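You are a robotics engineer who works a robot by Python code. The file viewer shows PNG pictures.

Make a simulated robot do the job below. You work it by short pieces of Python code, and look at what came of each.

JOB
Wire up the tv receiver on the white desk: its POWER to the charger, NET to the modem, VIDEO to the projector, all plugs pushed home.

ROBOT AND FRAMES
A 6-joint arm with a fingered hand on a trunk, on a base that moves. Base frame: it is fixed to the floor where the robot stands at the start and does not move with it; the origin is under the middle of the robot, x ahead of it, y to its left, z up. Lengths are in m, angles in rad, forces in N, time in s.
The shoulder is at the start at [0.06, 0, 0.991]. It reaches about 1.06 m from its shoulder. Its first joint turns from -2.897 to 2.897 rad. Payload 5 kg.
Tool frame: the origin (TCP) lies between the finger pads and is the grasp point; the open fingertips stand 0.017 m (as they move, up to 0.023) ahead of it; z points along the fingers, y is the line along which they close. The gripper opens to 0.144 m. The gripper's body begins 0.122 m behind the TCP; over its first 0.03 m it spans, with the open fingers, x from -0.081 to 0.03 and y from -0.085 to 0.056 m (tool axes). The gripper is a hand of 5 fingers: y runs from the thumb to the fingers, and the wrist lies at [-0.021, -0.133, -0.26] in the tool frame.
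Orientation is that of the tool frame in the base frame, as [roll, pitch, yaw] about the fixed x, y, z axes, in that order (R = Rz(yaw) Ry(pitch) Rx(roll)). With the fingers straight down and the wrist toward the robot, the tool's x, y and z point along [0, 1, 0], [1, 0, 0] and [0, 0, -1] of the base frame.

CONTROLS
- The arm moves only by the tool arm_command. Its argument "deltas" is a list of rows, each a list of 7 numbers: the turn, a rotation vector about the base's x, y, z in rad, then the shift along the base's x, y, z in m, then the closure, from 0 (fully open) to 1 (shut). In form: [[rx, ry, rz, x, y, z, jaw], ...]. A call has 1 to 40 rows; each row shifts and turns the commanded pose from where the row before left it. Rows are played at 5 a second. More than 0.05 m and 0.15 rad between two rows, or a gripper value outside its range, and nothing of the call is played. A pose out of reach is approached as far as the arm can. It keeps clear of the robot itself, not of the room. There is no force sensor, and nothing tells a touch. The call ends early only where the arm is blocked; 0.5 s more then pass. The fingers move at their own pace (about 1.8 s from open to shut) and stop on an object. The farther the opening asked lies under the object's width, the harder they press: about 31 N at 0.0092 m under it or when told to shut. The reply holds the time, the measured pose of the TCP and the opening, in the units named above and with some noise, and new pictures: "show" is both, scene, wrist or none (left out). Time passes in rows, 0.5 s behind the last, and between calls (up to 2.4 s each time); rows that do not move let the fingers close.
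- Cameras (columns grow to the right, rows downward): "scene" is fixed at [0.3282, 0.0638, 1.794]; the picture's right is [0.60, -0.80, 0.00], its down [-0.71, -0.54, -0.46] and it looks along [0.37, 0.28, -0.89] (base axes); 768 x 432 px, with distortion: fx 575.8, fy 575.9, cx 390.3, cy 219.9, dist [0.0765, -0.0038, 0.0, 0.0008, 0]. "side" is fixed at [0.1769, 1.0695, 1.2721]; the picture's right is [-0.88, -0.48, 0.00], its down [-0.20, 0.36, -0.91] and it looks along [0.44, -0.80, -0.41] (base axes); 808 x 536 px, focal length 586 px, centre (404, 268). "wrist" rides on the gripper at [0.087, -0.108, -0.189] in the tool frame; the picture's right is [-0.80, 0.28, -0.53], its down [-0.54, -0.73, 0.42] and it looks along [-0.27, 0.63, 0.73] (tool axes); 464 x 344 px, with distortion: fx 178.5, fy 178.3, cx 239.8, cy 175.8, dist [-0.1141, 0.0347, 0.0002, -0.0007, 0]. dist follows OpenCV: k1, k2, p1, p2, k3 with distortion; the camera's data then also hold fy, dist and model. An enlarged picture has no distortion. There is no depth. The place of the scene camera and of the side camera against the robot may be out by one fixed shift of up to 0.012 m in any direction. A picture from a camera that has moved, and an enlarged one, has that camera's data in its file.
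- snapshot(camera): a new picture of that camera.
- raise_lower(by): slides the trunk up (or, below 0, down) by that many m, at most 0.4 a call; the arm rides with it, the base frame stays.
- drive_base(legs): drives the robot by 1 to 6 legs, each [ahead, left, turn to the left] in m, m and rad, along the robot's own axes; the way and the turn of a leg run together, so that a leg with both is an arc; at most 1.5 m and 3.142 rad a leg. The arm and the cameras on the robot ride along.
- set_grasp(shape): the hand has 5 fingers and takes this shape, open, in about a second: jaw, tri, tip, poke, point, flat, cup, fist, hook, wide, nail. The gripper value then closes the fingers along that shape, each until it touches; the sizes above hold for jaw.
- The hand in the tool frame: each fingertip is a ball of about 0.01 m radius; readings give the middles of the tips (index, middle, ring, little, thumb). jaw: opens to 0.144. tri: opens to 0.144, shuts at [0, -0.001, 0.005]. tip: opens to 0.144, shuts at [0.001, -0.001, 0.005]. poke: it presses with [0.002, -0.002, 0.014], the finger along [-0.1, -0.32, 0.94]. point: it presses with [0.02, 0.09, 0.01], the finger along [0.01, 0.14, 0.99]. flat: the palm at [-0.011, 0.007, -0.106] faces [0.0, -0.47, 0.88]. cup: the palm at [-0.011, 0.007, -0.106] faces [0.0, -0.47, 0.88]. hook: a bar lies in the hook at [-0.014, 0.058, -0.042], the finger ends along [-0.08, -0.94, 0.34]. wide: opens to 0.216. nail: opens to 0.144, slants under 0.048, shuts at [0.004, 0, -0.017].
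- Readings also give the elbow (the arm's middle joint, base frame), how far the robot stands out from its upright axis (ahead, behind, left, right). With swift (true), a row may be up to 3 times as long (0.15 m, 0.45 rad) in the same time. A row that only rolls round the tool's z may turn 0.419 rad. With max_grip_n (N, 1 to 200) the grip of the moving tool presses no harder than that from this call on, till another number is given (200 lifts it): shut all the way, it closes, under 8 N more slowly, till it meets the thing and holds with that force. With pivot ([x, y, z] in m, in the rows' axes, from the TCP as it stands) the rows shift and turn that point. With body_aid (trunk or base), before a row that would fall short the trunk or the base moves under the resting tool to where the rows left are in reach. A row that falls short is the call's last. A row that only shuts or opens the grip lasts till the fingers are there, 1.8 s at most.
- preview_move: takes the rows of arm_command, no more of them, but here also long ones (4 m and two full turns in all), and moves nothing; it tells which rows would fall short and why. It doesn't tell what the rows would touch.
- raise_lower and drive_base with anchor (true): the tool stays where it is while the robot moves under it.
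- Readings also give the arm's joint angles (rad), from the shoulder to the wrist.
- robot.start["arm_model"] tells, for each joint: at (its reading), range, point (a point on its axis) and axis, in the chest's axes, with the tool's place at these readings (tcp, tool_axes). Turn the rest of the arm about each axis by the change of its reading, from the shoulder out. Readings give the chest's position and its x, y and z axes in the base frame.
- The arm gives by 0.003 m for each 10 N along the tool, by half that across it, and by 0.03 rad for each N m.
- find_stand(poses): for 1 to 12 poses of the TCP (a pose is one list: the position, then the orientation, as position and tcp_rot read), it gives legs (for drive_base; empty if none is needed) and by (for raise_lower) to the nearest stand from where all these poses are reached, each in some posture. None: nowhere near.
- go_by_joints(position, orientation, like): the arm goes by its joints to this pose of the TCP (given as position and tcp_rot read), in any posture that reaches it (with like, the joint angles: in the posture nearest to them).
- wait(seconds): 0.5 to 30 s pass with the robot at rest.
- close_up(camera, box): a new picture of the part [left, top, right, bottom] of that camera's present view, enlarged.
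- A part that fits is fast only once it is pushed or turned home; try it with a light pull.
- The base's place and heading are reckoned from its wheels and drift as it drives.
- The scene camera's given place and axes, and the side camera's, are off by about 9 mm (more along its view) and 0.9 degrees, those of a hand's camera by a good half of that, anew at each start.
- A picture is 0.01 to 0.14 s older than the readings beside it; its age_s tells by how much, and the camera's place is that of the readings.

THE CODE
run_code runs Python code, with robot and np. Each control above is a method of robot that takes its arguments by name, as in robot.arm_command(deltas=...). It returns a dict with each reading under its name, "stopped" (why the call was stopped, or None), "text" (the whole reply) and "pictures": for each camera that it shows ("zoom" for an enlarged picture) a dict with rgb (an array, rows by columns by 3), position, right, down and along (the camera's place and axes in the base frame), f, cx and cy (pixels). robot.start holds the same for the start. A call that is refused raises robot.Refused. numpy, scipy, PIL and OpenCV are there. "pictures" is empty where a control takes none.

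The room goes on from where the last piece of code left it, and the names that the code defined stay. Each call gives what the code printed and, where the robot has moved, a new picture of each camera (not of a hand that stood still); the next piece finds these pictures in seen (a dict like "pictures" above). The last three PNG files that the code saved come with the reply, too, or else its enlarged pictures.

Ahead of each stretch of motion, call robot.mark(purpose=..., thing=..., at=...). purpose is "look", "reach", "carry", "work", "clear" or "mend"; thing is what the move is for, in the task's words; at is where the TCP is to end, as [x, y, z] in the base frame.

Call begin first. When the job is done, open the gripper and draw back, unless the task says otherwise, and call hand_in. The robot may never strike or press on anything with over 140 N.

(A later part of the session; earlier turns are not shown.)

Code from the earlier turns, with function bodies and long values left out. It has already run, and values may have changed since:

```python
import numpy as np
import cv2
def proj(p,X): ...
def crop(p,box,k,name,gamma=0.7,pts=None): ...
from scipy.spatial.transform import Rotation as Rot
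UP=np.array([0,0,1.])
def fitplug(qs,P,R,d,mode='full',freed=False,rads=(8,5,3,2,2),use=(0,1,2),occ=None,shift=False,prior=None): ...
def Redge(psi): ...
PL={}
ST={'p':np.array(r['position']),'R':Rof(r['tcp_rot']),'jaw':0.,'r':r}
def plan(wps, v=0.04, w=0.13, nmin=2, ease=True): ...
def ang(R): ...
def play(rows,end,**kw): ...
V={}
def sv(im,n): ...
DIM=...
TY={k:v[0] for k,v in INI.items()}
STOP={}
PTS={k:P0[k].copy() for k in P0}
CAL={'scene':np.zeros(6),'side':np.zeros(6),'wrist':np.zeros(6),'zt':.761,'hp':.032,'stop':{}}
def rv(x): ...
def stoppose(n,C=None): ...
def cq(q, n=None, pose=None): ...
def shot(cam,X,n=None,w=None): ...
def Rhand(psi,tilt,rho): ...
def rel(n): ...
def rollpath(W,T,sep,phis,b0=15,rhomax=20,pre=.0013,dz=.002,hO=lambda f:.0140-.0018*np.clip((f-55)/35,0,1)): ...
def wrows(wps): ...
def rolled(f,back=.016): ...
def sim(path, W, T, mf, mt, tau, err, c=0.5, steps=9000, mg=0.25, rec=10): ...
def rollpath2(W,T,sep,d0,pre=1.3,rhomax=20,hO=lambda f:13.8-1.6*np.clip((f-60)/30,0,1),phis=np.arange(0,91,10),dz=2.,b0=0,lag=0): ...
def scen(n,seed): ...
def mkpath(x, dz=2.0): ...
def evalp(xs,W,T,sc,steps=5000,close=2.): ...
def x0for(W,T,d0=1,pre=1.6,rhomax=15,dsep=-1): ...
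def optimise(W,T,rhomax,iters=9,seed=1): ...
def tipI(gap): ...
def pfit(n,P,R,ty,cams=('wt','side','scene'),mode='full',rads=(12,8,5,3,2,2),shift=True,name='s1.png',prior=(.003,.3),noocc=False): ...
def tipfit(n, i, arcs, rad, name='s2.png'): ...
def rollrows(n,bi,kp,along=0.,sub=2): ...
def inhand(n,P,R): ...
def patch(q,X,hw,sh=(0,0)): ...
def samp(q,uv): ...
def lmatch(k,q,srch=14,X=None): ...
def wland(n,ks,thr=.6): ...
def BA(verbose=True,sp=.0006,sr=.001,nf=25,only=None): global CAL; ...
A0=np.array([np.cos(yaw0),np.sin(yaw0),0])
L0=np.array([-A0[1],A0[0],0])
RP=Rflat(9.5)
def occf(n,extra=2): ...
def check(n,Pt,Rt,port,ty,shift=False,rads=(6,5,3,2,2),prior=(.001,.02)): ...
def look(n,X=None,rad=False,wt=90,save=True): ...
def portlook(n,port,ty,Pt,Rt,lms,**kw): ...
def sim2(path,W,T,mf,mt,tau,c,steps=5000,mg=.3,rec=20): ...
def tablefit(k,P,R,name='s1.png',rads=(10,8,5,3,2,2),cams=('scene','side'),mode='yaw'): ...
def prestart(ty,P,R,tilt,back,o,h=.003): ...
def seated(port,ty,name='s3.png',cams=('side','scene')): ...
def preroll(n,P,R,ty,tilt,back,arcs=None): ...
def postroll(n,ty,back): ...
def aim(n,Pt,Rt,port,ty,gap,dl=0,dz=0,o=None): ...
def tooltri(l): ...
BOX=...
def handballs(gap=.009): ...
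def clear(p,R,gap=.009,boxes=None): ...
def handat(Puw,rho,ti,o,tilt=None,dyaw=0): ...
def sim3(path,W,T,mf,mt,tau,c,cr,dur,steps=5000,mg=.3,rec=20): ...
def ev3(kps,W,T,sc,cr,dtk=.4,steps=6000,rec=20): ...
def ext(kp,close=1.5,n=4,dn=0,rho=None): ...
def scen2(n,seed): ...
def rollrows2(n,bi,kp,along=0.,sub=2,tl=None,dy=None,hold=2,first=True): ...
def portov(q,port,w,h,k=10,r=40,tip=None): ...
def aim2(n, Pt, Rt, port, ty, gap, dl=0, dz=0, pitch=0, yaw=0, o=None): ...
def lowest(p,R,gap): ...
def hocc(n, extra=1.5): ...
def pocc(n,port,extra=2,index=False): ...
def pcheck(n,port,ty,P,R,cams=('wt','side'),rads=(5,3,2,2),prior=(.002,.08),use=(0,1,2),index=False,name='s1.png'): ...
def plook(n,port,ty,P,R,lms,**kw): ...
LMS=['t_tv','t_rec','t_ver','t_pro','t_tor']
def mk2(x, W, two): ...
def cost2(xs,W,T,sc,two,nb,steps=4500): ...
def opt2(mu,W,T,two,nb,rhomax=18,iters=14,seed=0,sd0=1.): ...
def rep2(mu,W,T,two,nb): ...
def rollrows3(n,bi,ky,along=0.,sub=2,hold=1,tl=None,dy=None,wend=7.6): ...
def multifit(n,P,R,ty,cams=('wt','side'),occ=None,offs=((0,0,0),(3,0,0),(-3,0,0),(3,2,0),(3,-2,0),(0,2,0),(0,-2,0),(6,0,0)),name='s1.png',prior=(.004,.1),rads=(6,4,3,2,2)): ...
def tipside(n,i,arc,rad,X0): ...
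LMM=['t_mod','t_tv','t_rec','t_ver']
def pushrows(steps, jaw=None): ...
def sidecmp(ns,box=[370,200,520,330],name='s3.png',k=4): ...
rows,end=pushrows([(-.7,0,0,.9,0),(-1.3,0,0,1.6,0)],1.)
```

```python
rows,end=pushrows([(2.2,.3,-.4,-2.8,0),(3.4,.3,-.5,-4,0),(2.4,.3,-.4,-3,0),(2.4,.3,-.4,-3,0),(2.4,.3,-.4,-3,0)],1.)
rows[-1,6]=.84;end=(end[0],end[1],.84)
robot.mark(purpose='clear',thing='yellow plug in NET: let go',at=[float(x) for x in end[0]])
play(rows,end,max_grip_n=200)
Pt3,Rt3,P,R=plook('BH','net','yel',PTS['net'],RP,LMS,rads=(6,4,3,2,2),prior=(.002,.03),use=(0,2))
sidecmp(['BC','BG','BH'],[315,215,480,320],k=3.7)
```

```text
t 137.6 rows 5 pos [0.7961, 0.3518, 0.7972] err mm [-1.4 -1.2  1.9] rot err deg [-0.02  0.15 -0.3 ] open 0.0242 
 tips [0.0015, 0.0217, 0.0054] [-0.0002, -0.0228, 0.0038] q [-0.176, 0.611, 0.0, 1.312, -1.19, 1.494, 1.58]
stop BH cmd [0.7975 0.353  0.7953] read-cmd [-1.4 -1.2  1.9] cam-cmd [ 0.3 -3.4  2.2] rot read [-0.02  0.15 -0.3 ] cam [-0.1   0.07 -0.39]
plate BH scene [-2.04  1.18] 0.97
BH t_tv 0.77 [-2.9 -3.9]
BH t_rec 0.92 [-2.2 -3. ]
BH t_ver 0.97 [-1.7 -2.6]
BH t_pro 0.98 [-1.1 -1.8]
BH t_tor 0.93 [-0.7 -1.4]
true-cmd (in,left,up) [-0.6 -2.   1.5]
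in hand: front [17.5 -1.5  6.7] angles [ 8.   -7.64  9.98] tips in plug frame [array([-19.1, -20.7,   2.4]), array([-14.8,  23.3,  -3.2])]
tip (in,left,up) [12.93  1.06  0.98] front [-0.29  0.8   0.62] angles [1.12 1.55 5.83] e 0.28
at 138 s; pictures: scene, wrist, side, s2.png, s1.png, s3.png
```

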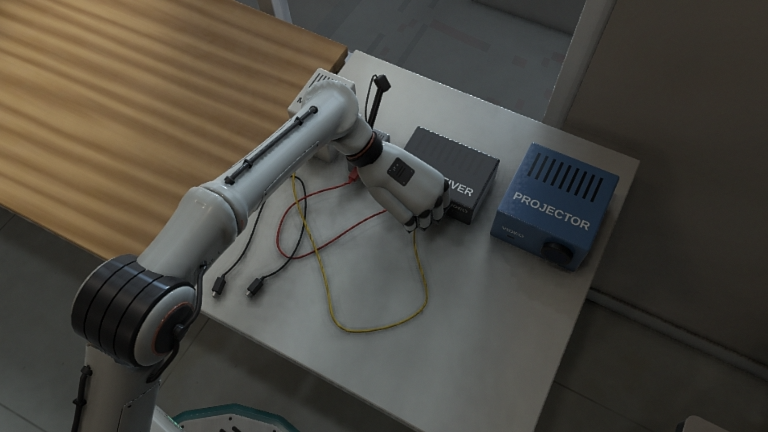

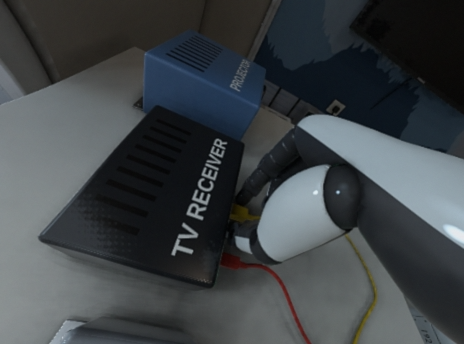

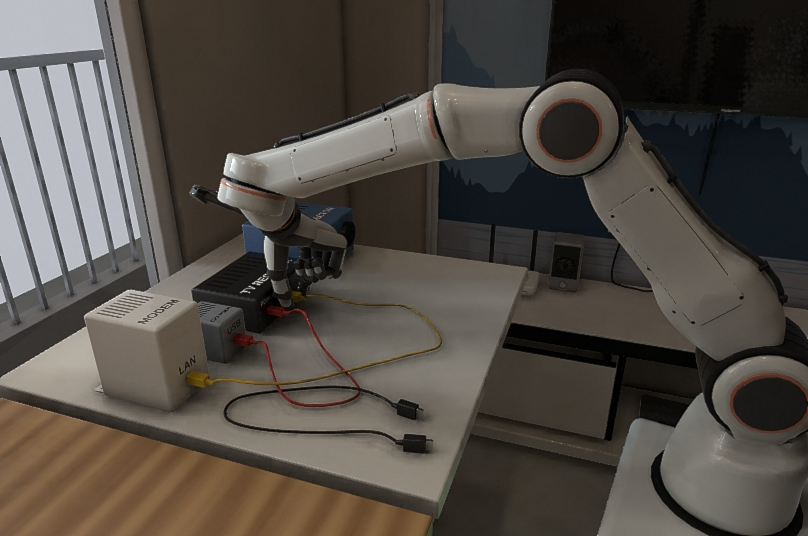

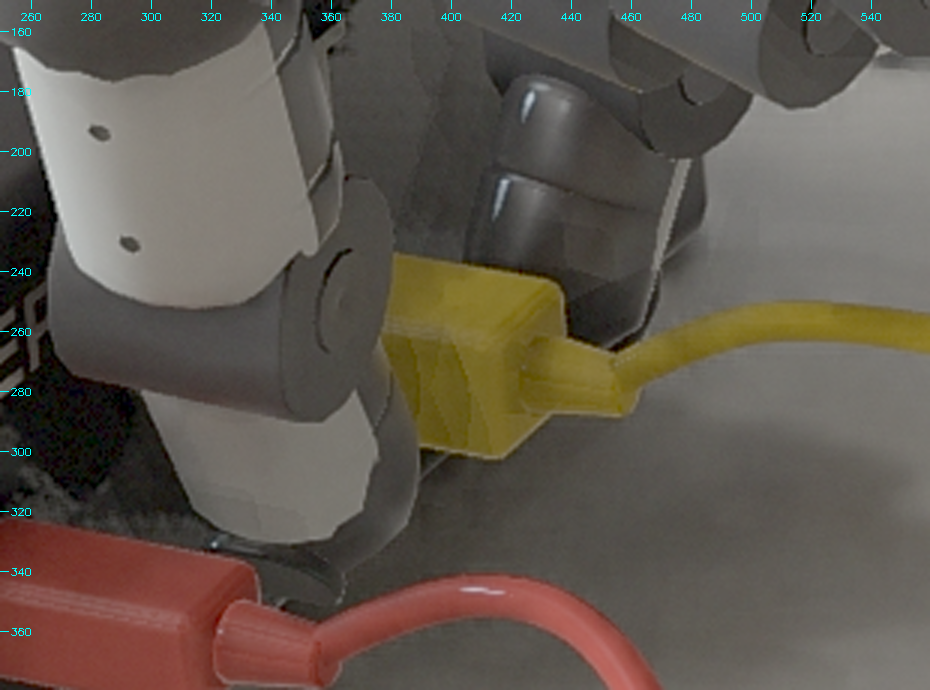

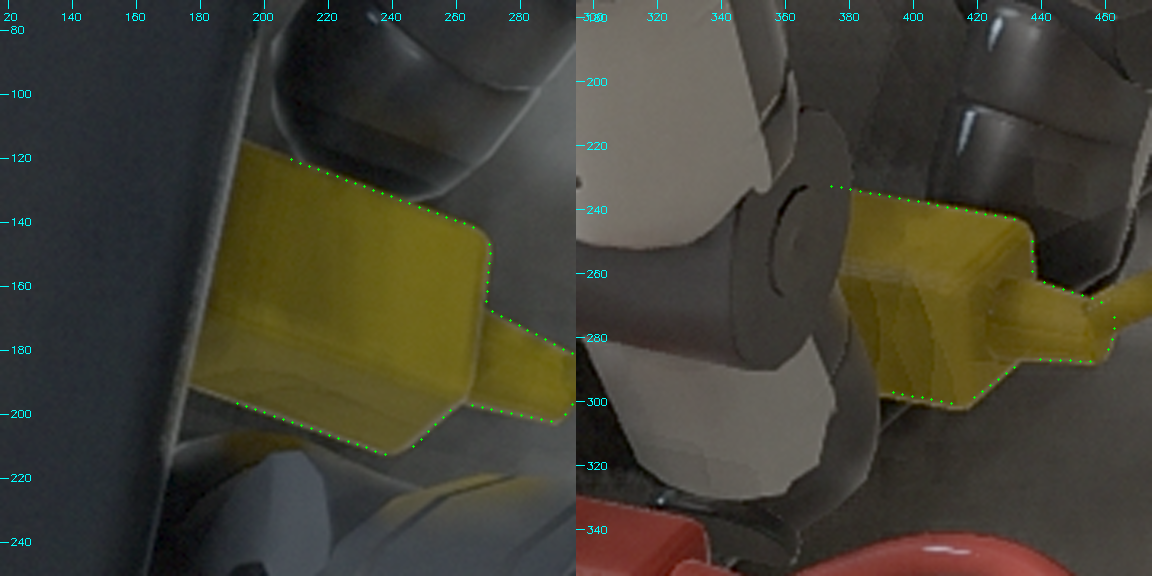

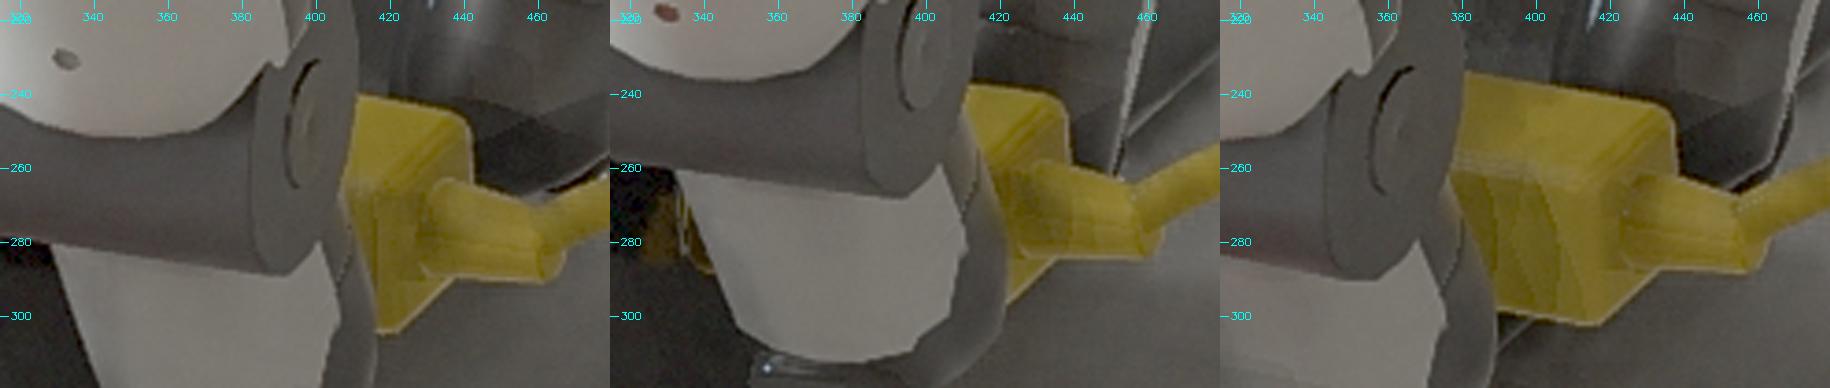

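```python
def avg(cam,X,n=5,w=None):
    qq=[shot(cam,X,None,w) for i in range(n)];q=dict(qq[0]);q['rgb']=np.mean([x['rgb'] for x in qq],0).round().astype(np.uint8);return q
ql=avg('side',PTS['lan']-A0*.02,6);print(ql['position'])
for k in ('lan','net'):
    u0=proj(ql,PTS[k])[0];print(k,[(proj(ql,PTS[k]+v*1e-3)[0]-u0).round(2) for v in (A0,L0,UP)])
qa=cq(V['AU']['side'],'AU');qy=cq(V['AY']['side'],'AY')
sv(np.hstack([crop(x,[296,212,366,312],9,None,.6) for x in (qa,ql)]),'s1.png')
sv(np.hstack([crop(x,[380,215,490,325],8,None,.6) for x in (qy,ql)]),'s2.png')
for q,nm in ((ql,'lan'),):
    P,R,d,sh,e=fitplug([q],PTS['lan'],RP,DIM['yel'],'full',rads=(4,3,2,2),use=(0,2),prior=(.0006,.04));print((RP.T@(P-PTS['lan'])*1e3).round(2),ang(RP.T@R),e)
```

```text
[0.1849 1.0635 1.2638]
lan [array([-3.61, -0.83]), array([-2.8 ,  2.38]), array([-0.66, -3.62])]
net [array([-2.98, -0.51]), array([-1.71,  1.45]), array([-0.28, -3.02])]
[-0.03  0.02 -0.79] [0.27 0.55 1.59] 0.046731189281506325
at 138 s; pictures: s1.png, s2.png
```

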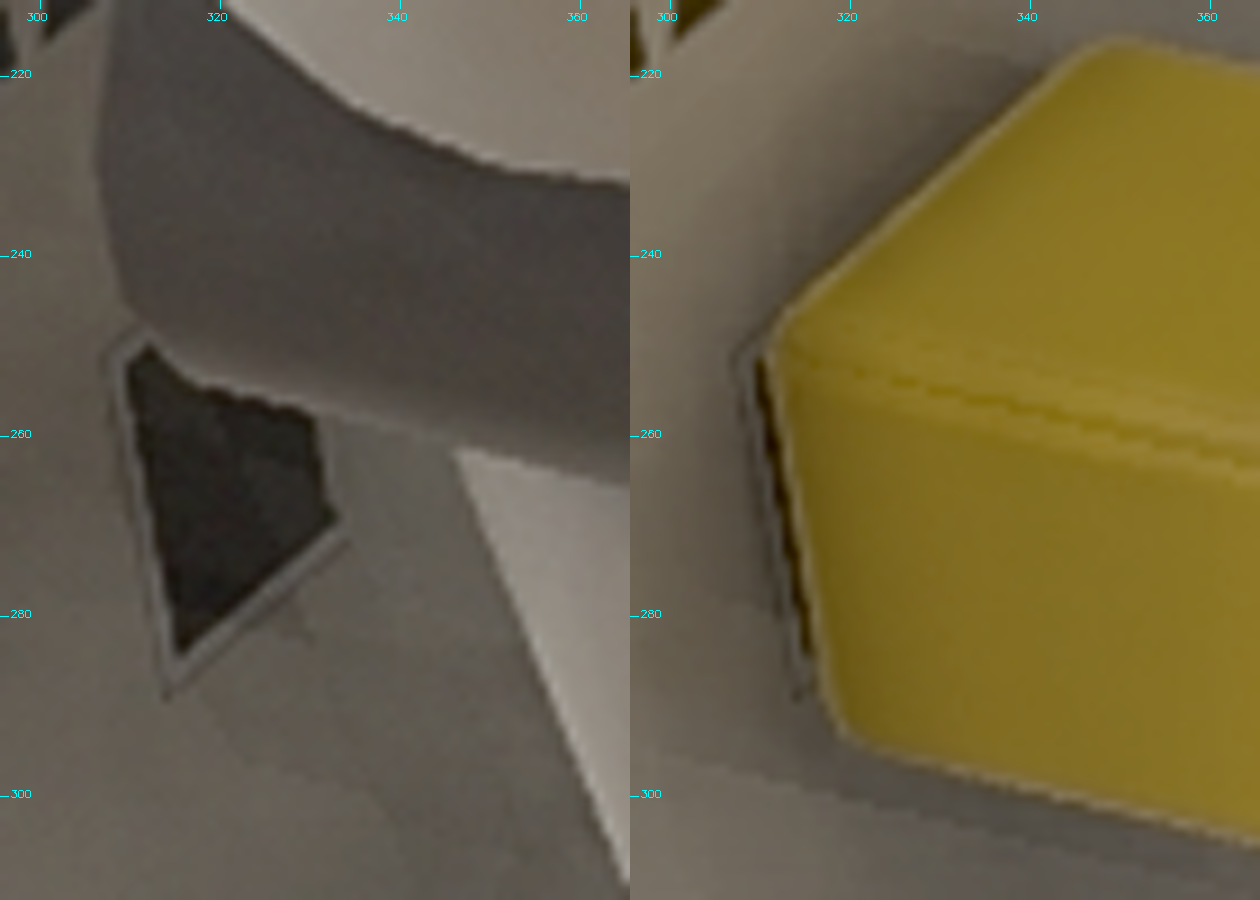

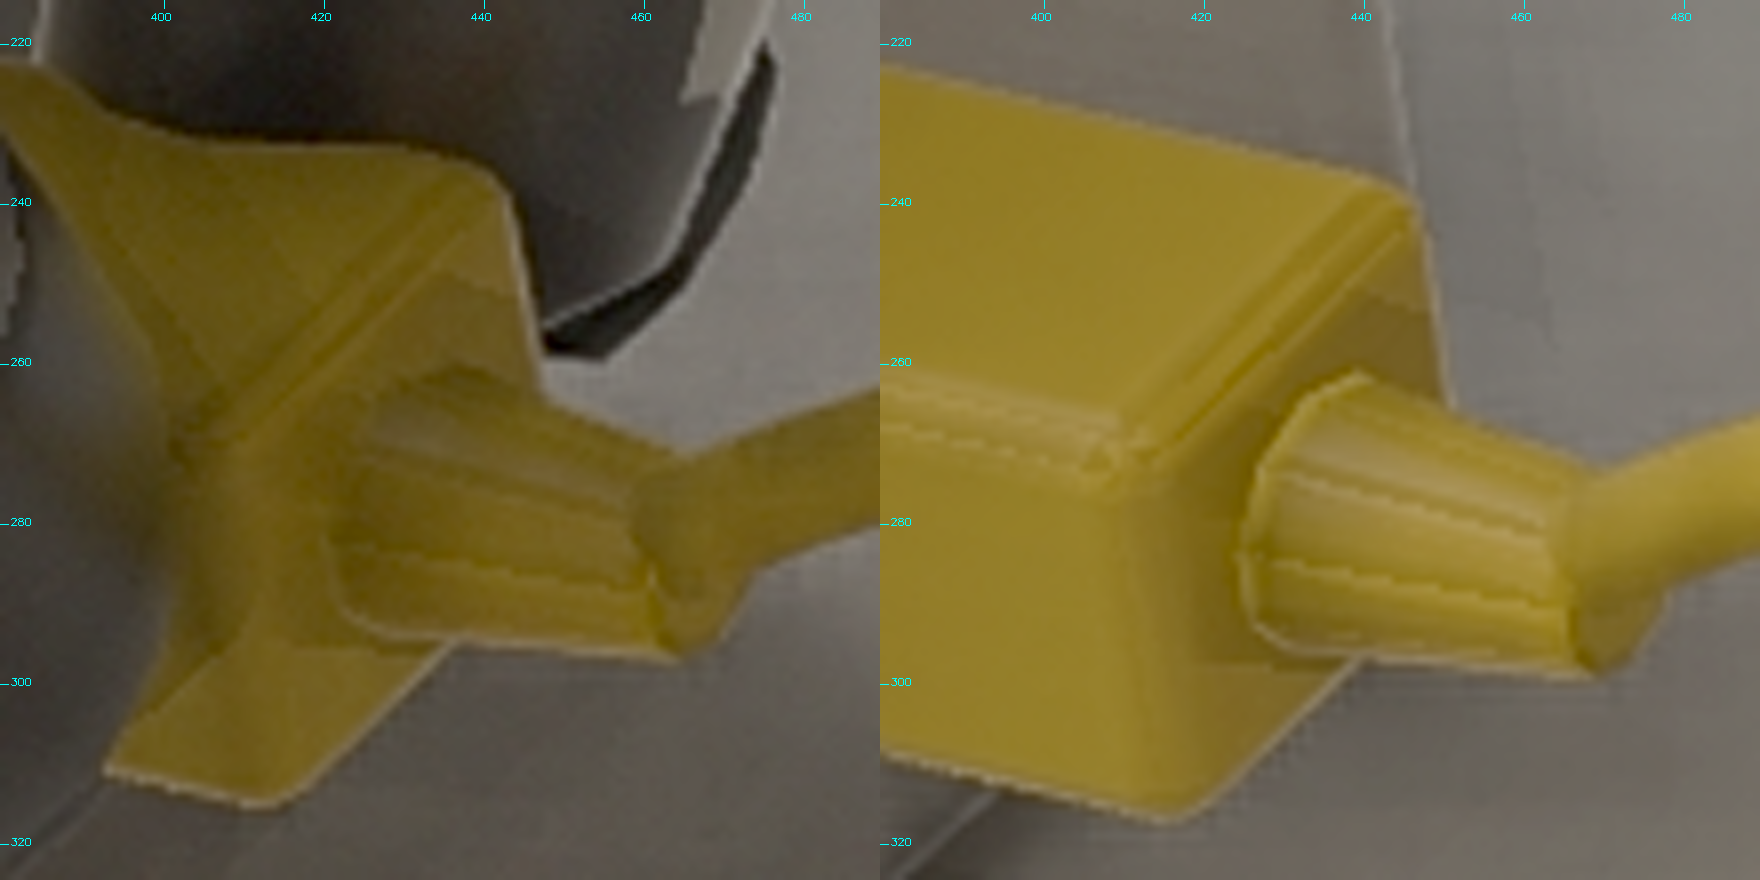

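```python
print(DIM,TY,PTS)
for k in PL: print(k,PL[k][0],ang(PL[k][1]))
print(LMS,LMM)
a=robot.snapshot(camera='scene')['pictures']['scene'];b=robot.snapshot(camera='side')['pictures']['side']
from PIL import Image
Image.fromarray(a['rgb']).resize((1536,864),Image.LANCZOS).save('s1.png');Image.fromarray(b['rgb']).resize((1616,1072),Image.LANCZOS).save('s2.png')
```

```text
{'blk': array([0.0276, 0.019 , 0.013 , 0.0092, 0.0145, 0.0039]), 'redA': array([0.0276, 0.0152, 0.0119, 0.0095, 0.0122, 0.0043]), 'redC': array([0.0277, 0.0121, 0.011 , 0.0067, 0.0082, 0.0025]), 'yel': array([0.0277, 0.0141, 0.0139, 0.0132, 0.0121, 0.0074])} {'blkL': 'blk', 'blkR': 'blk', 'redA': 'redA', 'redC': 'redC', 'yelFar': 'yel', 'yelNear': 'yel'} {'lan': array([0.7718, 0.6135, 0.7927]), 'usb': array([0.79  , 0.5052, 0.7924]), 'pow': array([0.806 , 0.4094, 0.7925]), 'net': array([0.816 , 0.3524, 0.7924]), 'vid': array([0.8254, 0.2954, 0.7923]), 'prj': array([0.8439, 0.1848, 0.7925]), 'blkL': array([0.4487, 0.56  , 0.7703]), 'blkR': array([0.4616, 0.5219, 0.7702]), 'redA': array([0.5598, 0.3143, 0.7684]), 'redC': array([0.5201, 0.3094, 0.7667]), 'yelFar': array([0.6759, 0.353 , 0.7679]), 'yelNear': array([0.6367, 0.357 , 0.7676]), 't_mod': array([0.8028, 0.6176, 0.8904]), 't_chg': array([0.8105, 0.5079, 0.8305]), 't_tv': array([0.8376, 0.4149, 0.8255]), 't_rec': array([0.851 , 0.354 , 0.8255]), 't_ver': array([0.8597, 0.3045, 0.8255]), 't_pro': array([0.8875, 0.1931, 0.8606]), 't_tor': array([0.9017, 0.1034, 0.8607])}
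blkL [0.4315 0.5509 0.771 ] [-161.73    0.     90.  ]
blkR [0.4443 0.512  0.7716] [-161.92    0.     90.  ]
redA [0.5587 0.2902 0.7694] [-86.64   0.    90.  ]
redC [0.5175 0.285  0.7683] [-87.33   0.    90.  ]
yelFar [0.6798 0.3581 0.7658] [84.77  0.   90.  ]
yelNear [0.6384 0.3617 0.7666] [85.12  0.   90.  ]
['t_tv', 't_rec', 't_ver', 't_pro', 't_tor'] ['t_mod', 't_tv', 't_rec', 't_ver']
at 138 s; pictures: s1.png, s2.png
```

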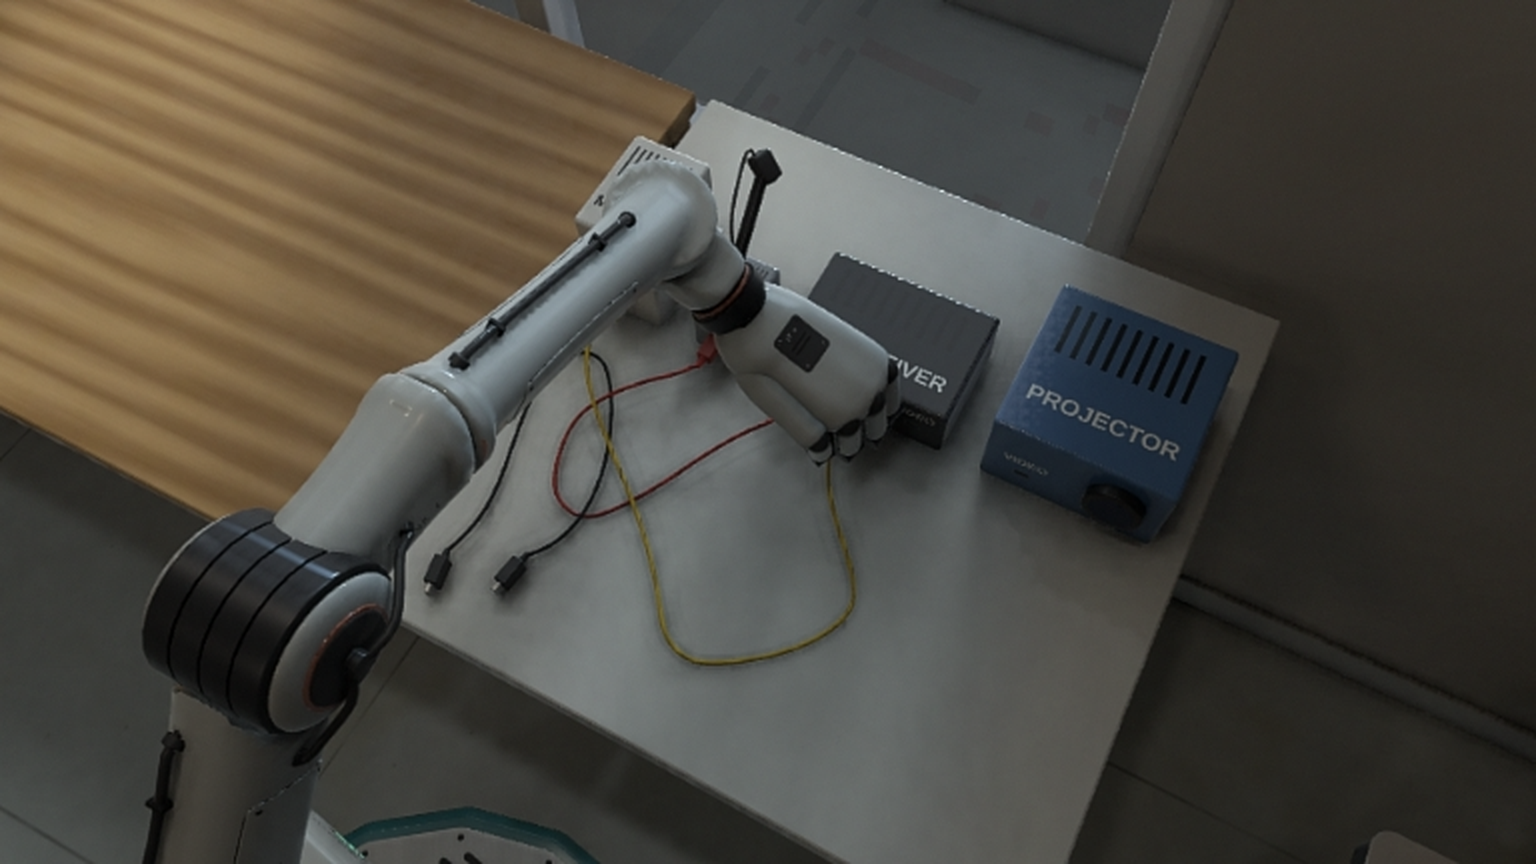

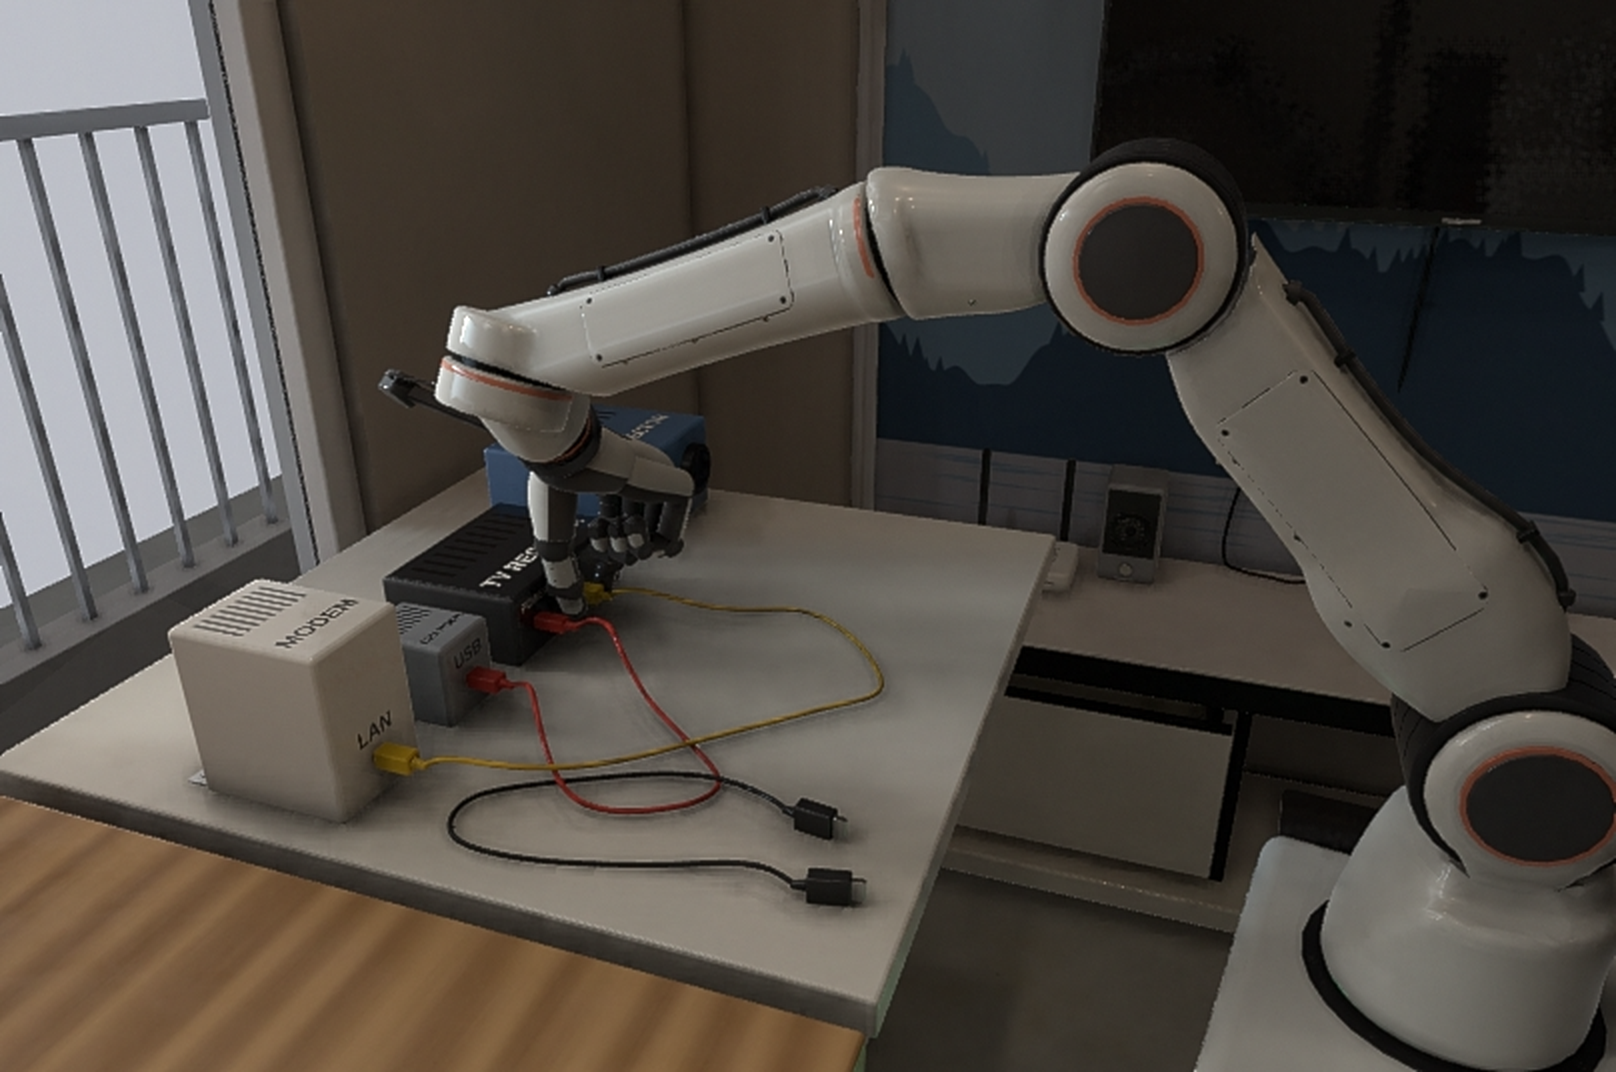

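```python
q=avg('side',PTS['lan']-A0*.014,6)
q0=cq(V['AY']['side'])
def cr(q,X,r=70,k=6):
    c=proj(q,X)[0];return crop(q,[int(c[0])-r,int(c[1])-r,int(c[0])+r,int(c[1])+r],k,None,.6)
sv(np.hstack([cr(q0,PTS['lan']-A0*.014),cr(q,PTS['lan']-A0*.014)]),'s1.png')
q=avg('side',np.array([.6,.5,.765]),4,270);sv(cv2.resize(((q['rgb']/255.)**.6*255).astype(np.uint8),None,fx=2,fy=2,interpolation=cv2.INTER_CUBIC),'s2.png')
q=avg('scene',np.array([.58,.5,.765]),4,200);sv(cv2.resize(((q['rgb']/255.)**.6*255).astype(np.uint8),None,fx=2,fy=2,interpolation=cv2.INTER_CUBIC),'s3.png')
for p_,t_ in (('lan','yel'),('usb','redA'),('pow','redC')): seated(p_,t_,None,('side',))
```

```text
lan body front against port (in,left,up) mm [ 0.1  -0.13 -0.93] angles [0.28 0.58 1.46] 0.02
usb body front against port (in,left,up) mm [-0.2   0.17 -0.1 ] angles [-2.5   0.15 -0.93] 0.22
pow body front against port (in,left,up) mm [-0.12  0.71  0.16] angles [-0.4   0.18 -8.1 ] 0.2
at 138 s; pictures: s1.png, s2.png, s3.png
```

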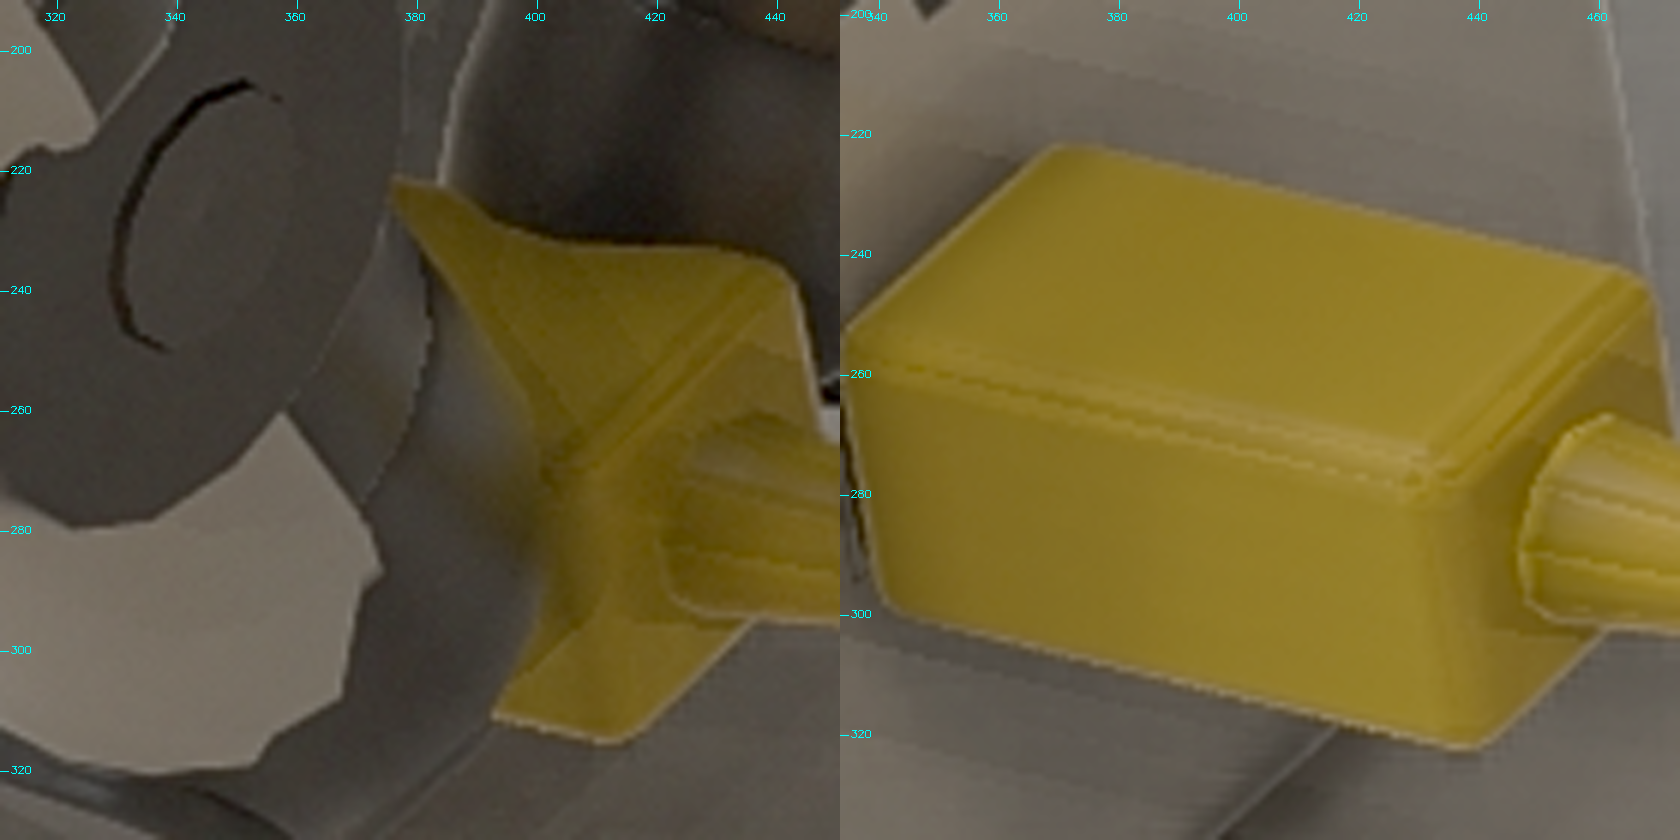

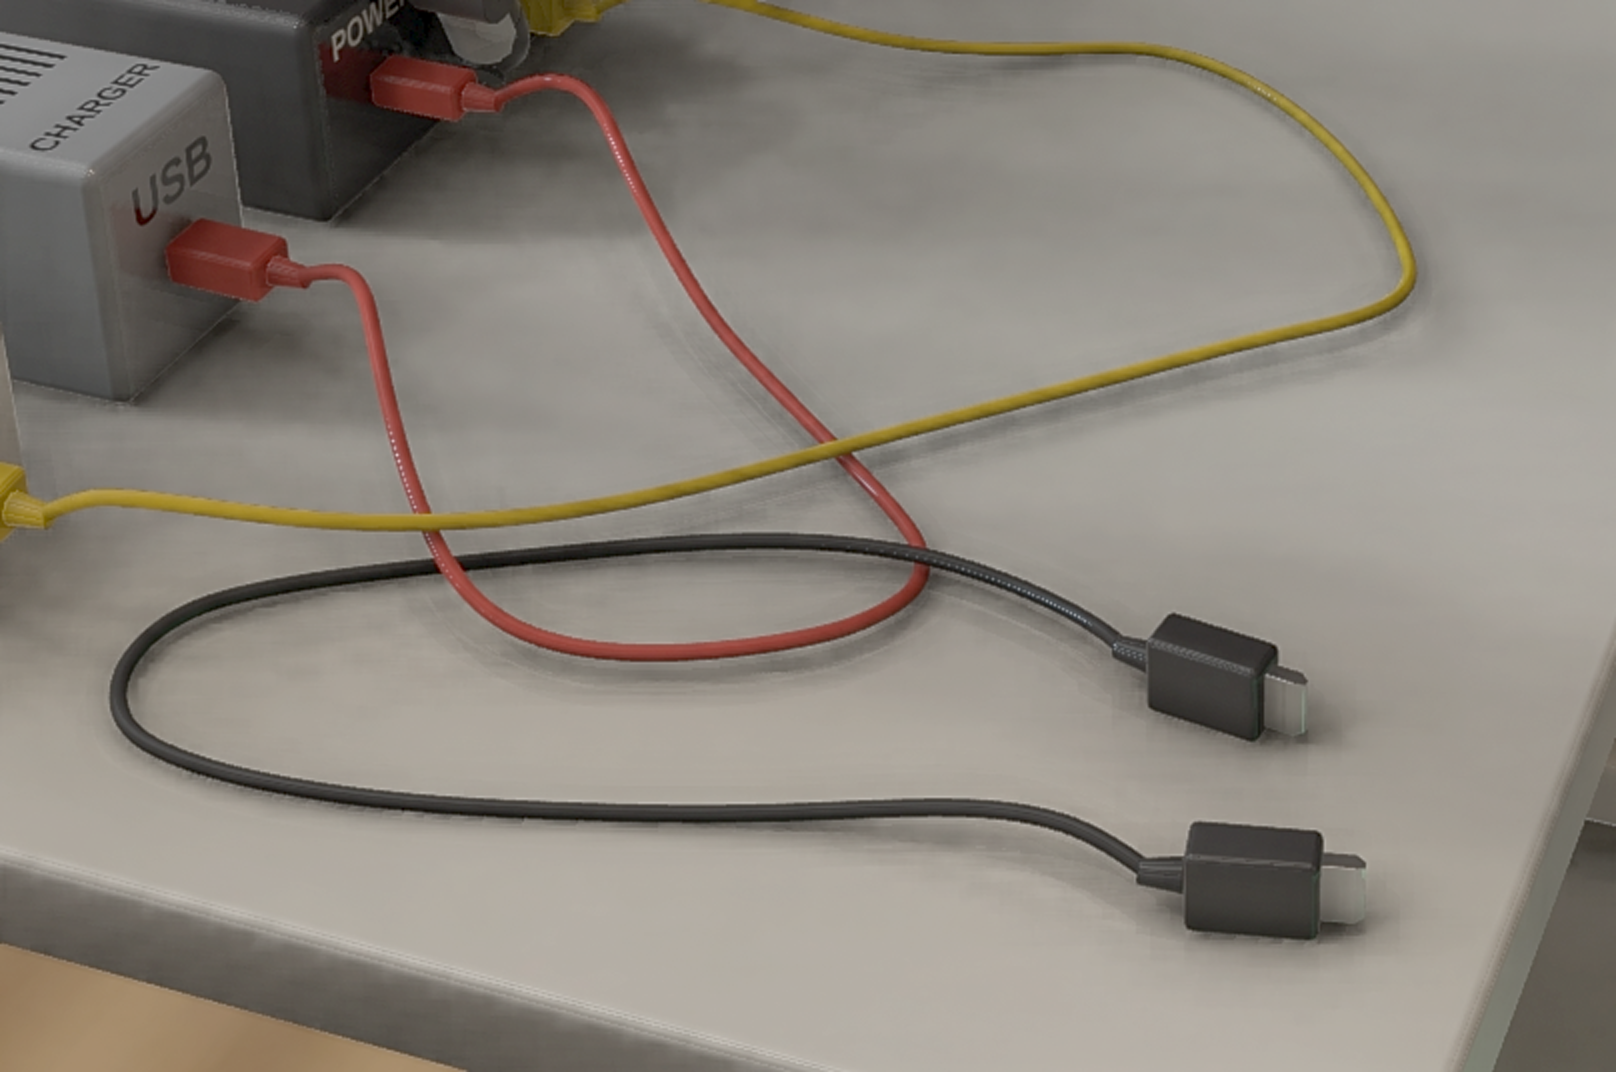

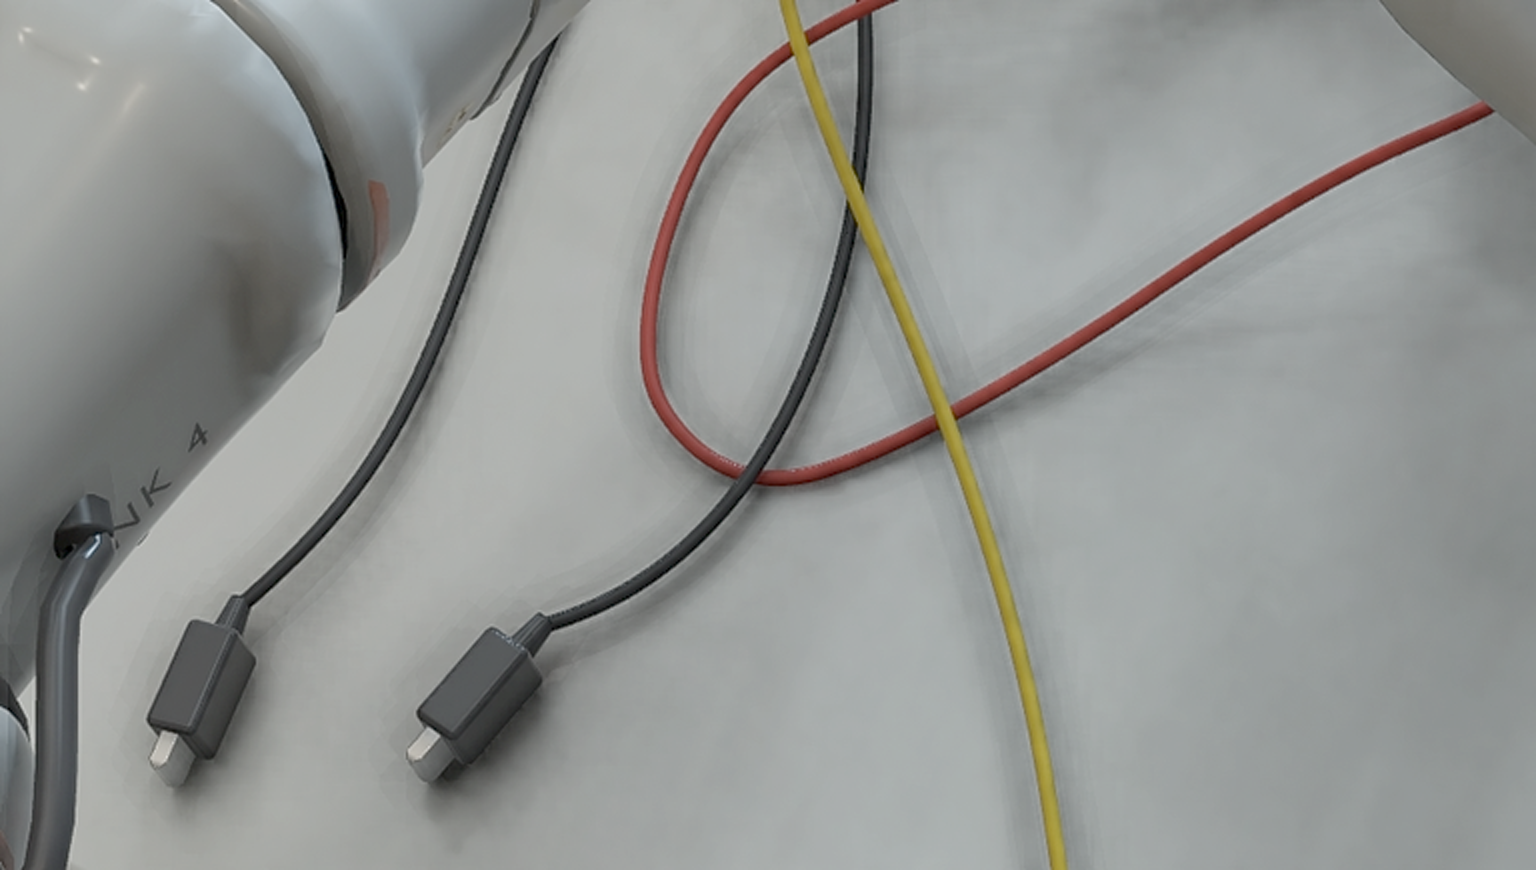

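```python
print(BOX.keys())
for n in ['AQ','AR','AS','AT','AU','AV','AW','AX','AY','AZ','BA','BB','BC','BD','BE','BF','BG','BH']:
    if n in STOP:
        p,R=stoppose(n);print(n,(RP.T@(STOP[n]['cp']-PTS['lan'])*1e3).round(1),'true-cmd',(RP.T@(p-STOP[n]['cp'])*1e3).round(1),ang(RP.T@R@Rot.from_euler('x',180,degrees=True).as_matrix()),'gap',round(STOP[n]['tips'][0][1]-STOP[n]['tips'][4][1]-.02,4))
Rg=RP@Rhand(-1,13,3);cg=np.array([.0012,-.0003,.0048]);oL=RP@np.array([-1.,-2.,1.3])*1e-3
pg=PTS['lan']-A0*.020-Rg@cg-oL;pv=pg-A0*.024+UP*.034
w=[(ST['p']+UP*.022-A0*.006,None,None),(ST['p']+UP*.042-A0*.03+L0*.025,None,None),(pv+UP*.008-L0*.04-A0*.008,Rg,None),(pv,Rg,None)]
rows,end=plan(w,v=.035)
p=ST['p'].copy();R=ST['R'].copy()
for r_ in rows:
    p=p+r_[3:6];R=rv(r_[:3])@R;print(p.round(3),clear(p,R,.023)[:2])
print(clear(pg,Rg,.023));print(robot.preview_move(deltas=rows.tolist())['text'])
for j in robot.start['arm_model']['joints'] if isinstance(robot.start['arm_model'],dict) and 'joints' in robot.start['arm_model'] else [robot.start['arm_model']]: print(j)
```

```text
dict_keys(['rcv', 'chg', 'mod', 'prj', 'lens', 'usbplug'])
AQ [ -20.4 -263.3    6.9] true-cmd [ 0.9 -1.4  1.1] [ 0.42  7.12 -1.46] gap 0.0059
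AR [-184.9 -234.1   -4. ] true-cmd [ 0.1 -2.1  1.1] [81.05 12.72 -9.89] gap 0.0123
AS [-161.5 -237.5  -20.8] true-cmd [-1.2 -2.   5.9] [79.55 13.15  0.02] gap 0.0137
AT [-160.3 -237.7  -19.8] true-cmd [-0.7 -2.3  4.1] [78.86 13.13  2.4 ] gap 0.0092
AU [-37.2   0.3   8. ] true-cmd [-0.4 -1.7  1.8] [-2.37 11.92  4.25] gap 0.0108
AV [-25.8   1.1   7.5] true-cmd [-1.5 -1.8  1.4] [-1.38 11.09  0.46] gap 0.0091
AW [-20.2   1.2   7.5] true-cmd [-2.7 -1.9  1.5] [-3.51 10.87  0.55] gap 0.007
AX [-13.3   1.8   6.4] true-cmd [-4.8 -1.2  1.9] [-9.5  12.05 -1.45] gap 0.008
AY [-11.4   1.8   6. ] true-cmd [-5.9 -1.   2.3] [-10.94  12.68  -1.32] gap 0.0075
AZ [-20.1   1.4   7.1] true-cmd [ 0.2 -2.3  1.1] [ 0.06 13.21 -1.37] gap 0.0074
BA [-17.7   2.7   7. ] true-cmd [-0.7 -1.5  0.9] [-6.14 13.04 -1.31] gap 0.0267
BB [-17.7   2.7   7. ] true-cmd [-0.7 -1.6  0.9] [-6.15 13.04 -1.31] gap 0.0259
BC [ -22.4 -264.2    2.5] true-cmd [-1.1 -2.1  1.4] [-0.69  9.1  -2.92] gap 0.0259
BD [ -13.5 -262.1    3.2] true-cmd [-4.8 -2.4  1.5] [-11.19   8.55  -3.03] gap 0.0102
BE [ -10.4 -261.2    2.4] true-cmd [-6.3 -2.3  2. ] [-13.83   9.19  -2.84] gap 0.0087
BF [ -18.7 -261.5    3. ] true-cmd [-0.7 -2.2  1.5] [-5.05  9.79 -2.7 ] gap 0.0102
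BG [ -20.  -261.5    3. ] true-cmd [ 0.2 -2.5  2. ] [-3.38  9.72 -2.75] gap 0.0102
BH [ -17.6 -261.1    2.6] true-cmd [-0.6 -2.   1.5] [-6.4   9.68 -2.92] gap 0.0245
[0.796 0.352 0.803] [(np.float64(2.2), 'thumbIP', 'rcv'), (np.float64(3.2), 'thumb', 'rcv')]
[0.791 0.352 0.818] [(np.float64(8.5), 'thumb', 'rcv'), (np.float64(13.6), 'index', 'rcv')]
[0.77  0.366 0.835] [(np.float64(27.7), 'thumb', 'rcv'), (np.float64(32.8), 'index', 'rcv')]
[0.756 0.389 0.837] [(np.float64(37.4), 'thumb', 'rcv'), (np.float64(42.0), 'index', 'rcv')]
[0.747 0.417 0.838] [(np.float64(43.1), 'thumb', 'rcv'), (np.float64(46.5), 'index', 'rcv')]
[0.738 0.45  0.838] [(np.float64(29.1), 'thumb', 'usbplug'), (np.float64(45.2), 'thumb', 'chg')]
[0.732 0.485 0.838] [(np.float64(26.4), 'thumb', 'usbplug'), (np.float64(34.8), 'index', 'usbplug')]
[0.728 0.521 0.838] [(np.float64(27.7), 'index', 'usbplug'), (np.float64(43.2), 'thumb', 'usbplug')]
[0.726 0.556 0.838] [(np.float64(38.2), 'index', 'usbplug'), (np.float64(41.2), 'thumb', 'mod')]
[0.726 0.584 0.836] [(np.float64(36.6), 'thumb', 'mod'), (np.float64(37.4), 'index', 'mod')]
[0.726 0.601 0.831] [(np.float64(33.1), 'thumb', 'mod'), (np.float64(33.9), 'index', 'mod')]
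[0.727 0.608 0.83 ] [(np.float64(31.6), 'thumb', 'mod'), (np.float64(32.4), 'index', 'mod')]
[(np.float64(7.6), 'thumb', 'mod'), (np.float64(8.4), 'index', 'mod'), (np.float64(8.8), 'index2', 'mod')]
every row is in reach
fingertips at the last pose, as now bent (base frame): [[0.732, 0.584, 0.826], [0.698, 0.611, 0.894], [0.673, 0.612, 0.9], [0.655, 0.613, 0.906], [0.724, 0.629, 0.826]]
{'at': [-1.72718, -0.14469, 0.0, 2.08305, -1.14267, 1.63852, 1.42506], 'range': [[-2.86234, 2.86234], [-1.46608, 2.05949], [0.0, 0.0], [0.03491, 2.56563], [-2.86234, 2.86234], [-2.86234, 2.86234], [-3.00197, 3.00197]], 'point': [[0.0603, -0.001, -0.1714], [0.0604, -0.0013, 0.0002], [0.0628, -0.0165, 0.1052], [0.0624, -0.0138, 0.3559], [0.0412, 0.1211, 0.3454], [0.0006, 0.3784, 0.2455], [0.0427, 0.3784, 0.1896]], 'axis': [[-0.0004, 0.0013, -1.0], [-0.9878, -0.1557, 0.0002], [0.0, 0.0, 0.0], [-0.9878, -0.1557, 0.0002], [-0.1454, 0.9223, -0.358], [-0.3841, 0.1267, -0.9146], [0.601, 0.0007, -0.7992]], 'slides': [False, False, False, False, False, False, False], 'tcp': [0.1337, 0.3999, -0.0148], 'tool_axes': [[0.0001, 1.0, 0.001], [1.0, -0.0001, -0.001], [-0.001, 0.001, -1.0]]}
at 138 s; pictures: scene, wrist, side
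```

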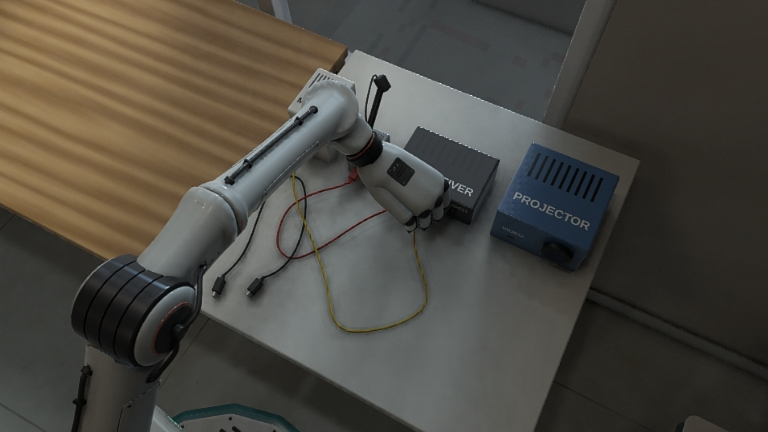

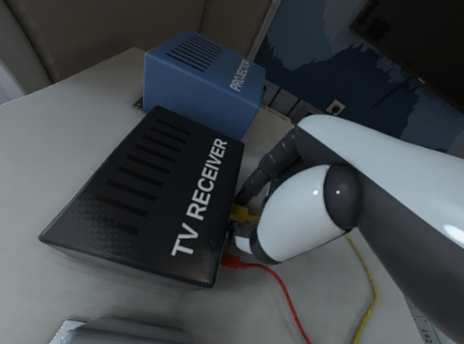

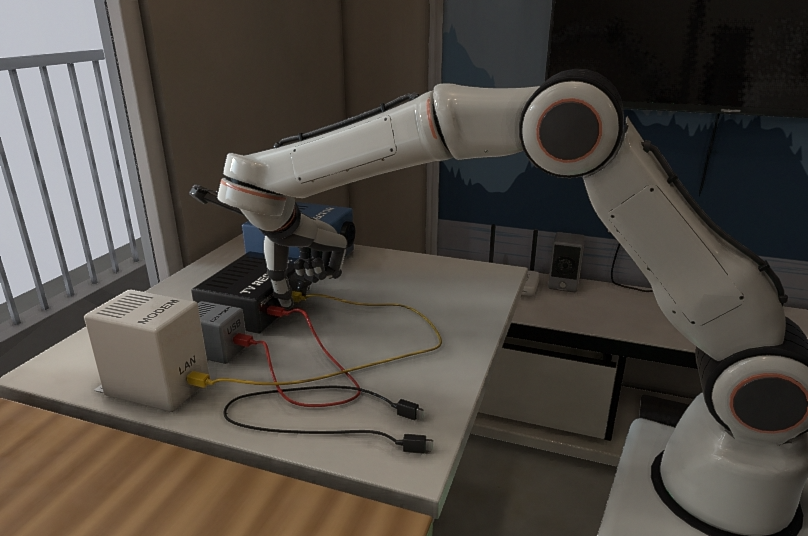

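```python
def backz(q,uv,z):
    d=q['along']+q['right']*(uv[0]-q['cx'])/q['f']+q['down']*(uv[1]-q['cy'])/q['f'];return q['position']+d*(z-q['position'][2])/d[2]
q=avg('scene',np.array([.58,.5,.765]),1,200)
Xs=[backz(q,np.array(u)/2,CAL['zt']+.019) for u in ((165,722),(215,625),(428,718),(510,636))]
print(Xs)
for k,(a,b) in (('blkL',Xs[:2]),('blkR',Xs[2:])):
    psi=np.degrees(np.arctan2(*(a-b)[[1,0]]));P=a.copy();P[2]=CAL['zt']+.0095
    PL[k]=tablefit(k,P,Redge(psi),'s1.png' if k=='blkL' else 's2.png',mode='full')
ims=[]
for k in ('blkL','blkR'):
    for c in ('side','scene'):
        q=avg(c,PL[k][0],8);ims.append(cr(q,PL[k][0]+PL[k][1][:,0]*.003,40,10))
sv(np.vstack([np.hstack(ims[:2]),np.hstack(ims[2:])]),'s3.png')
```

```text
[array([0.4361, 0.5563, 0.7796]), array([0.4606, 0.5645, 0.7796]), array([0.4743, 0.5077, 0.7796]), array([0.5011, 0.5066, 0.7796])]
blkL front [0.4352 0.5549 0.77  ] angles [-158.02   -0.29   89.43] mid height 0.0096 0.25
blkR front [0.4732 0.5055 0.7701] angles [-177.71   -0.35   89.31] mid height 0.0096 0.23
at 138 s; pictures: s1.png, s2.png, s3.png
```

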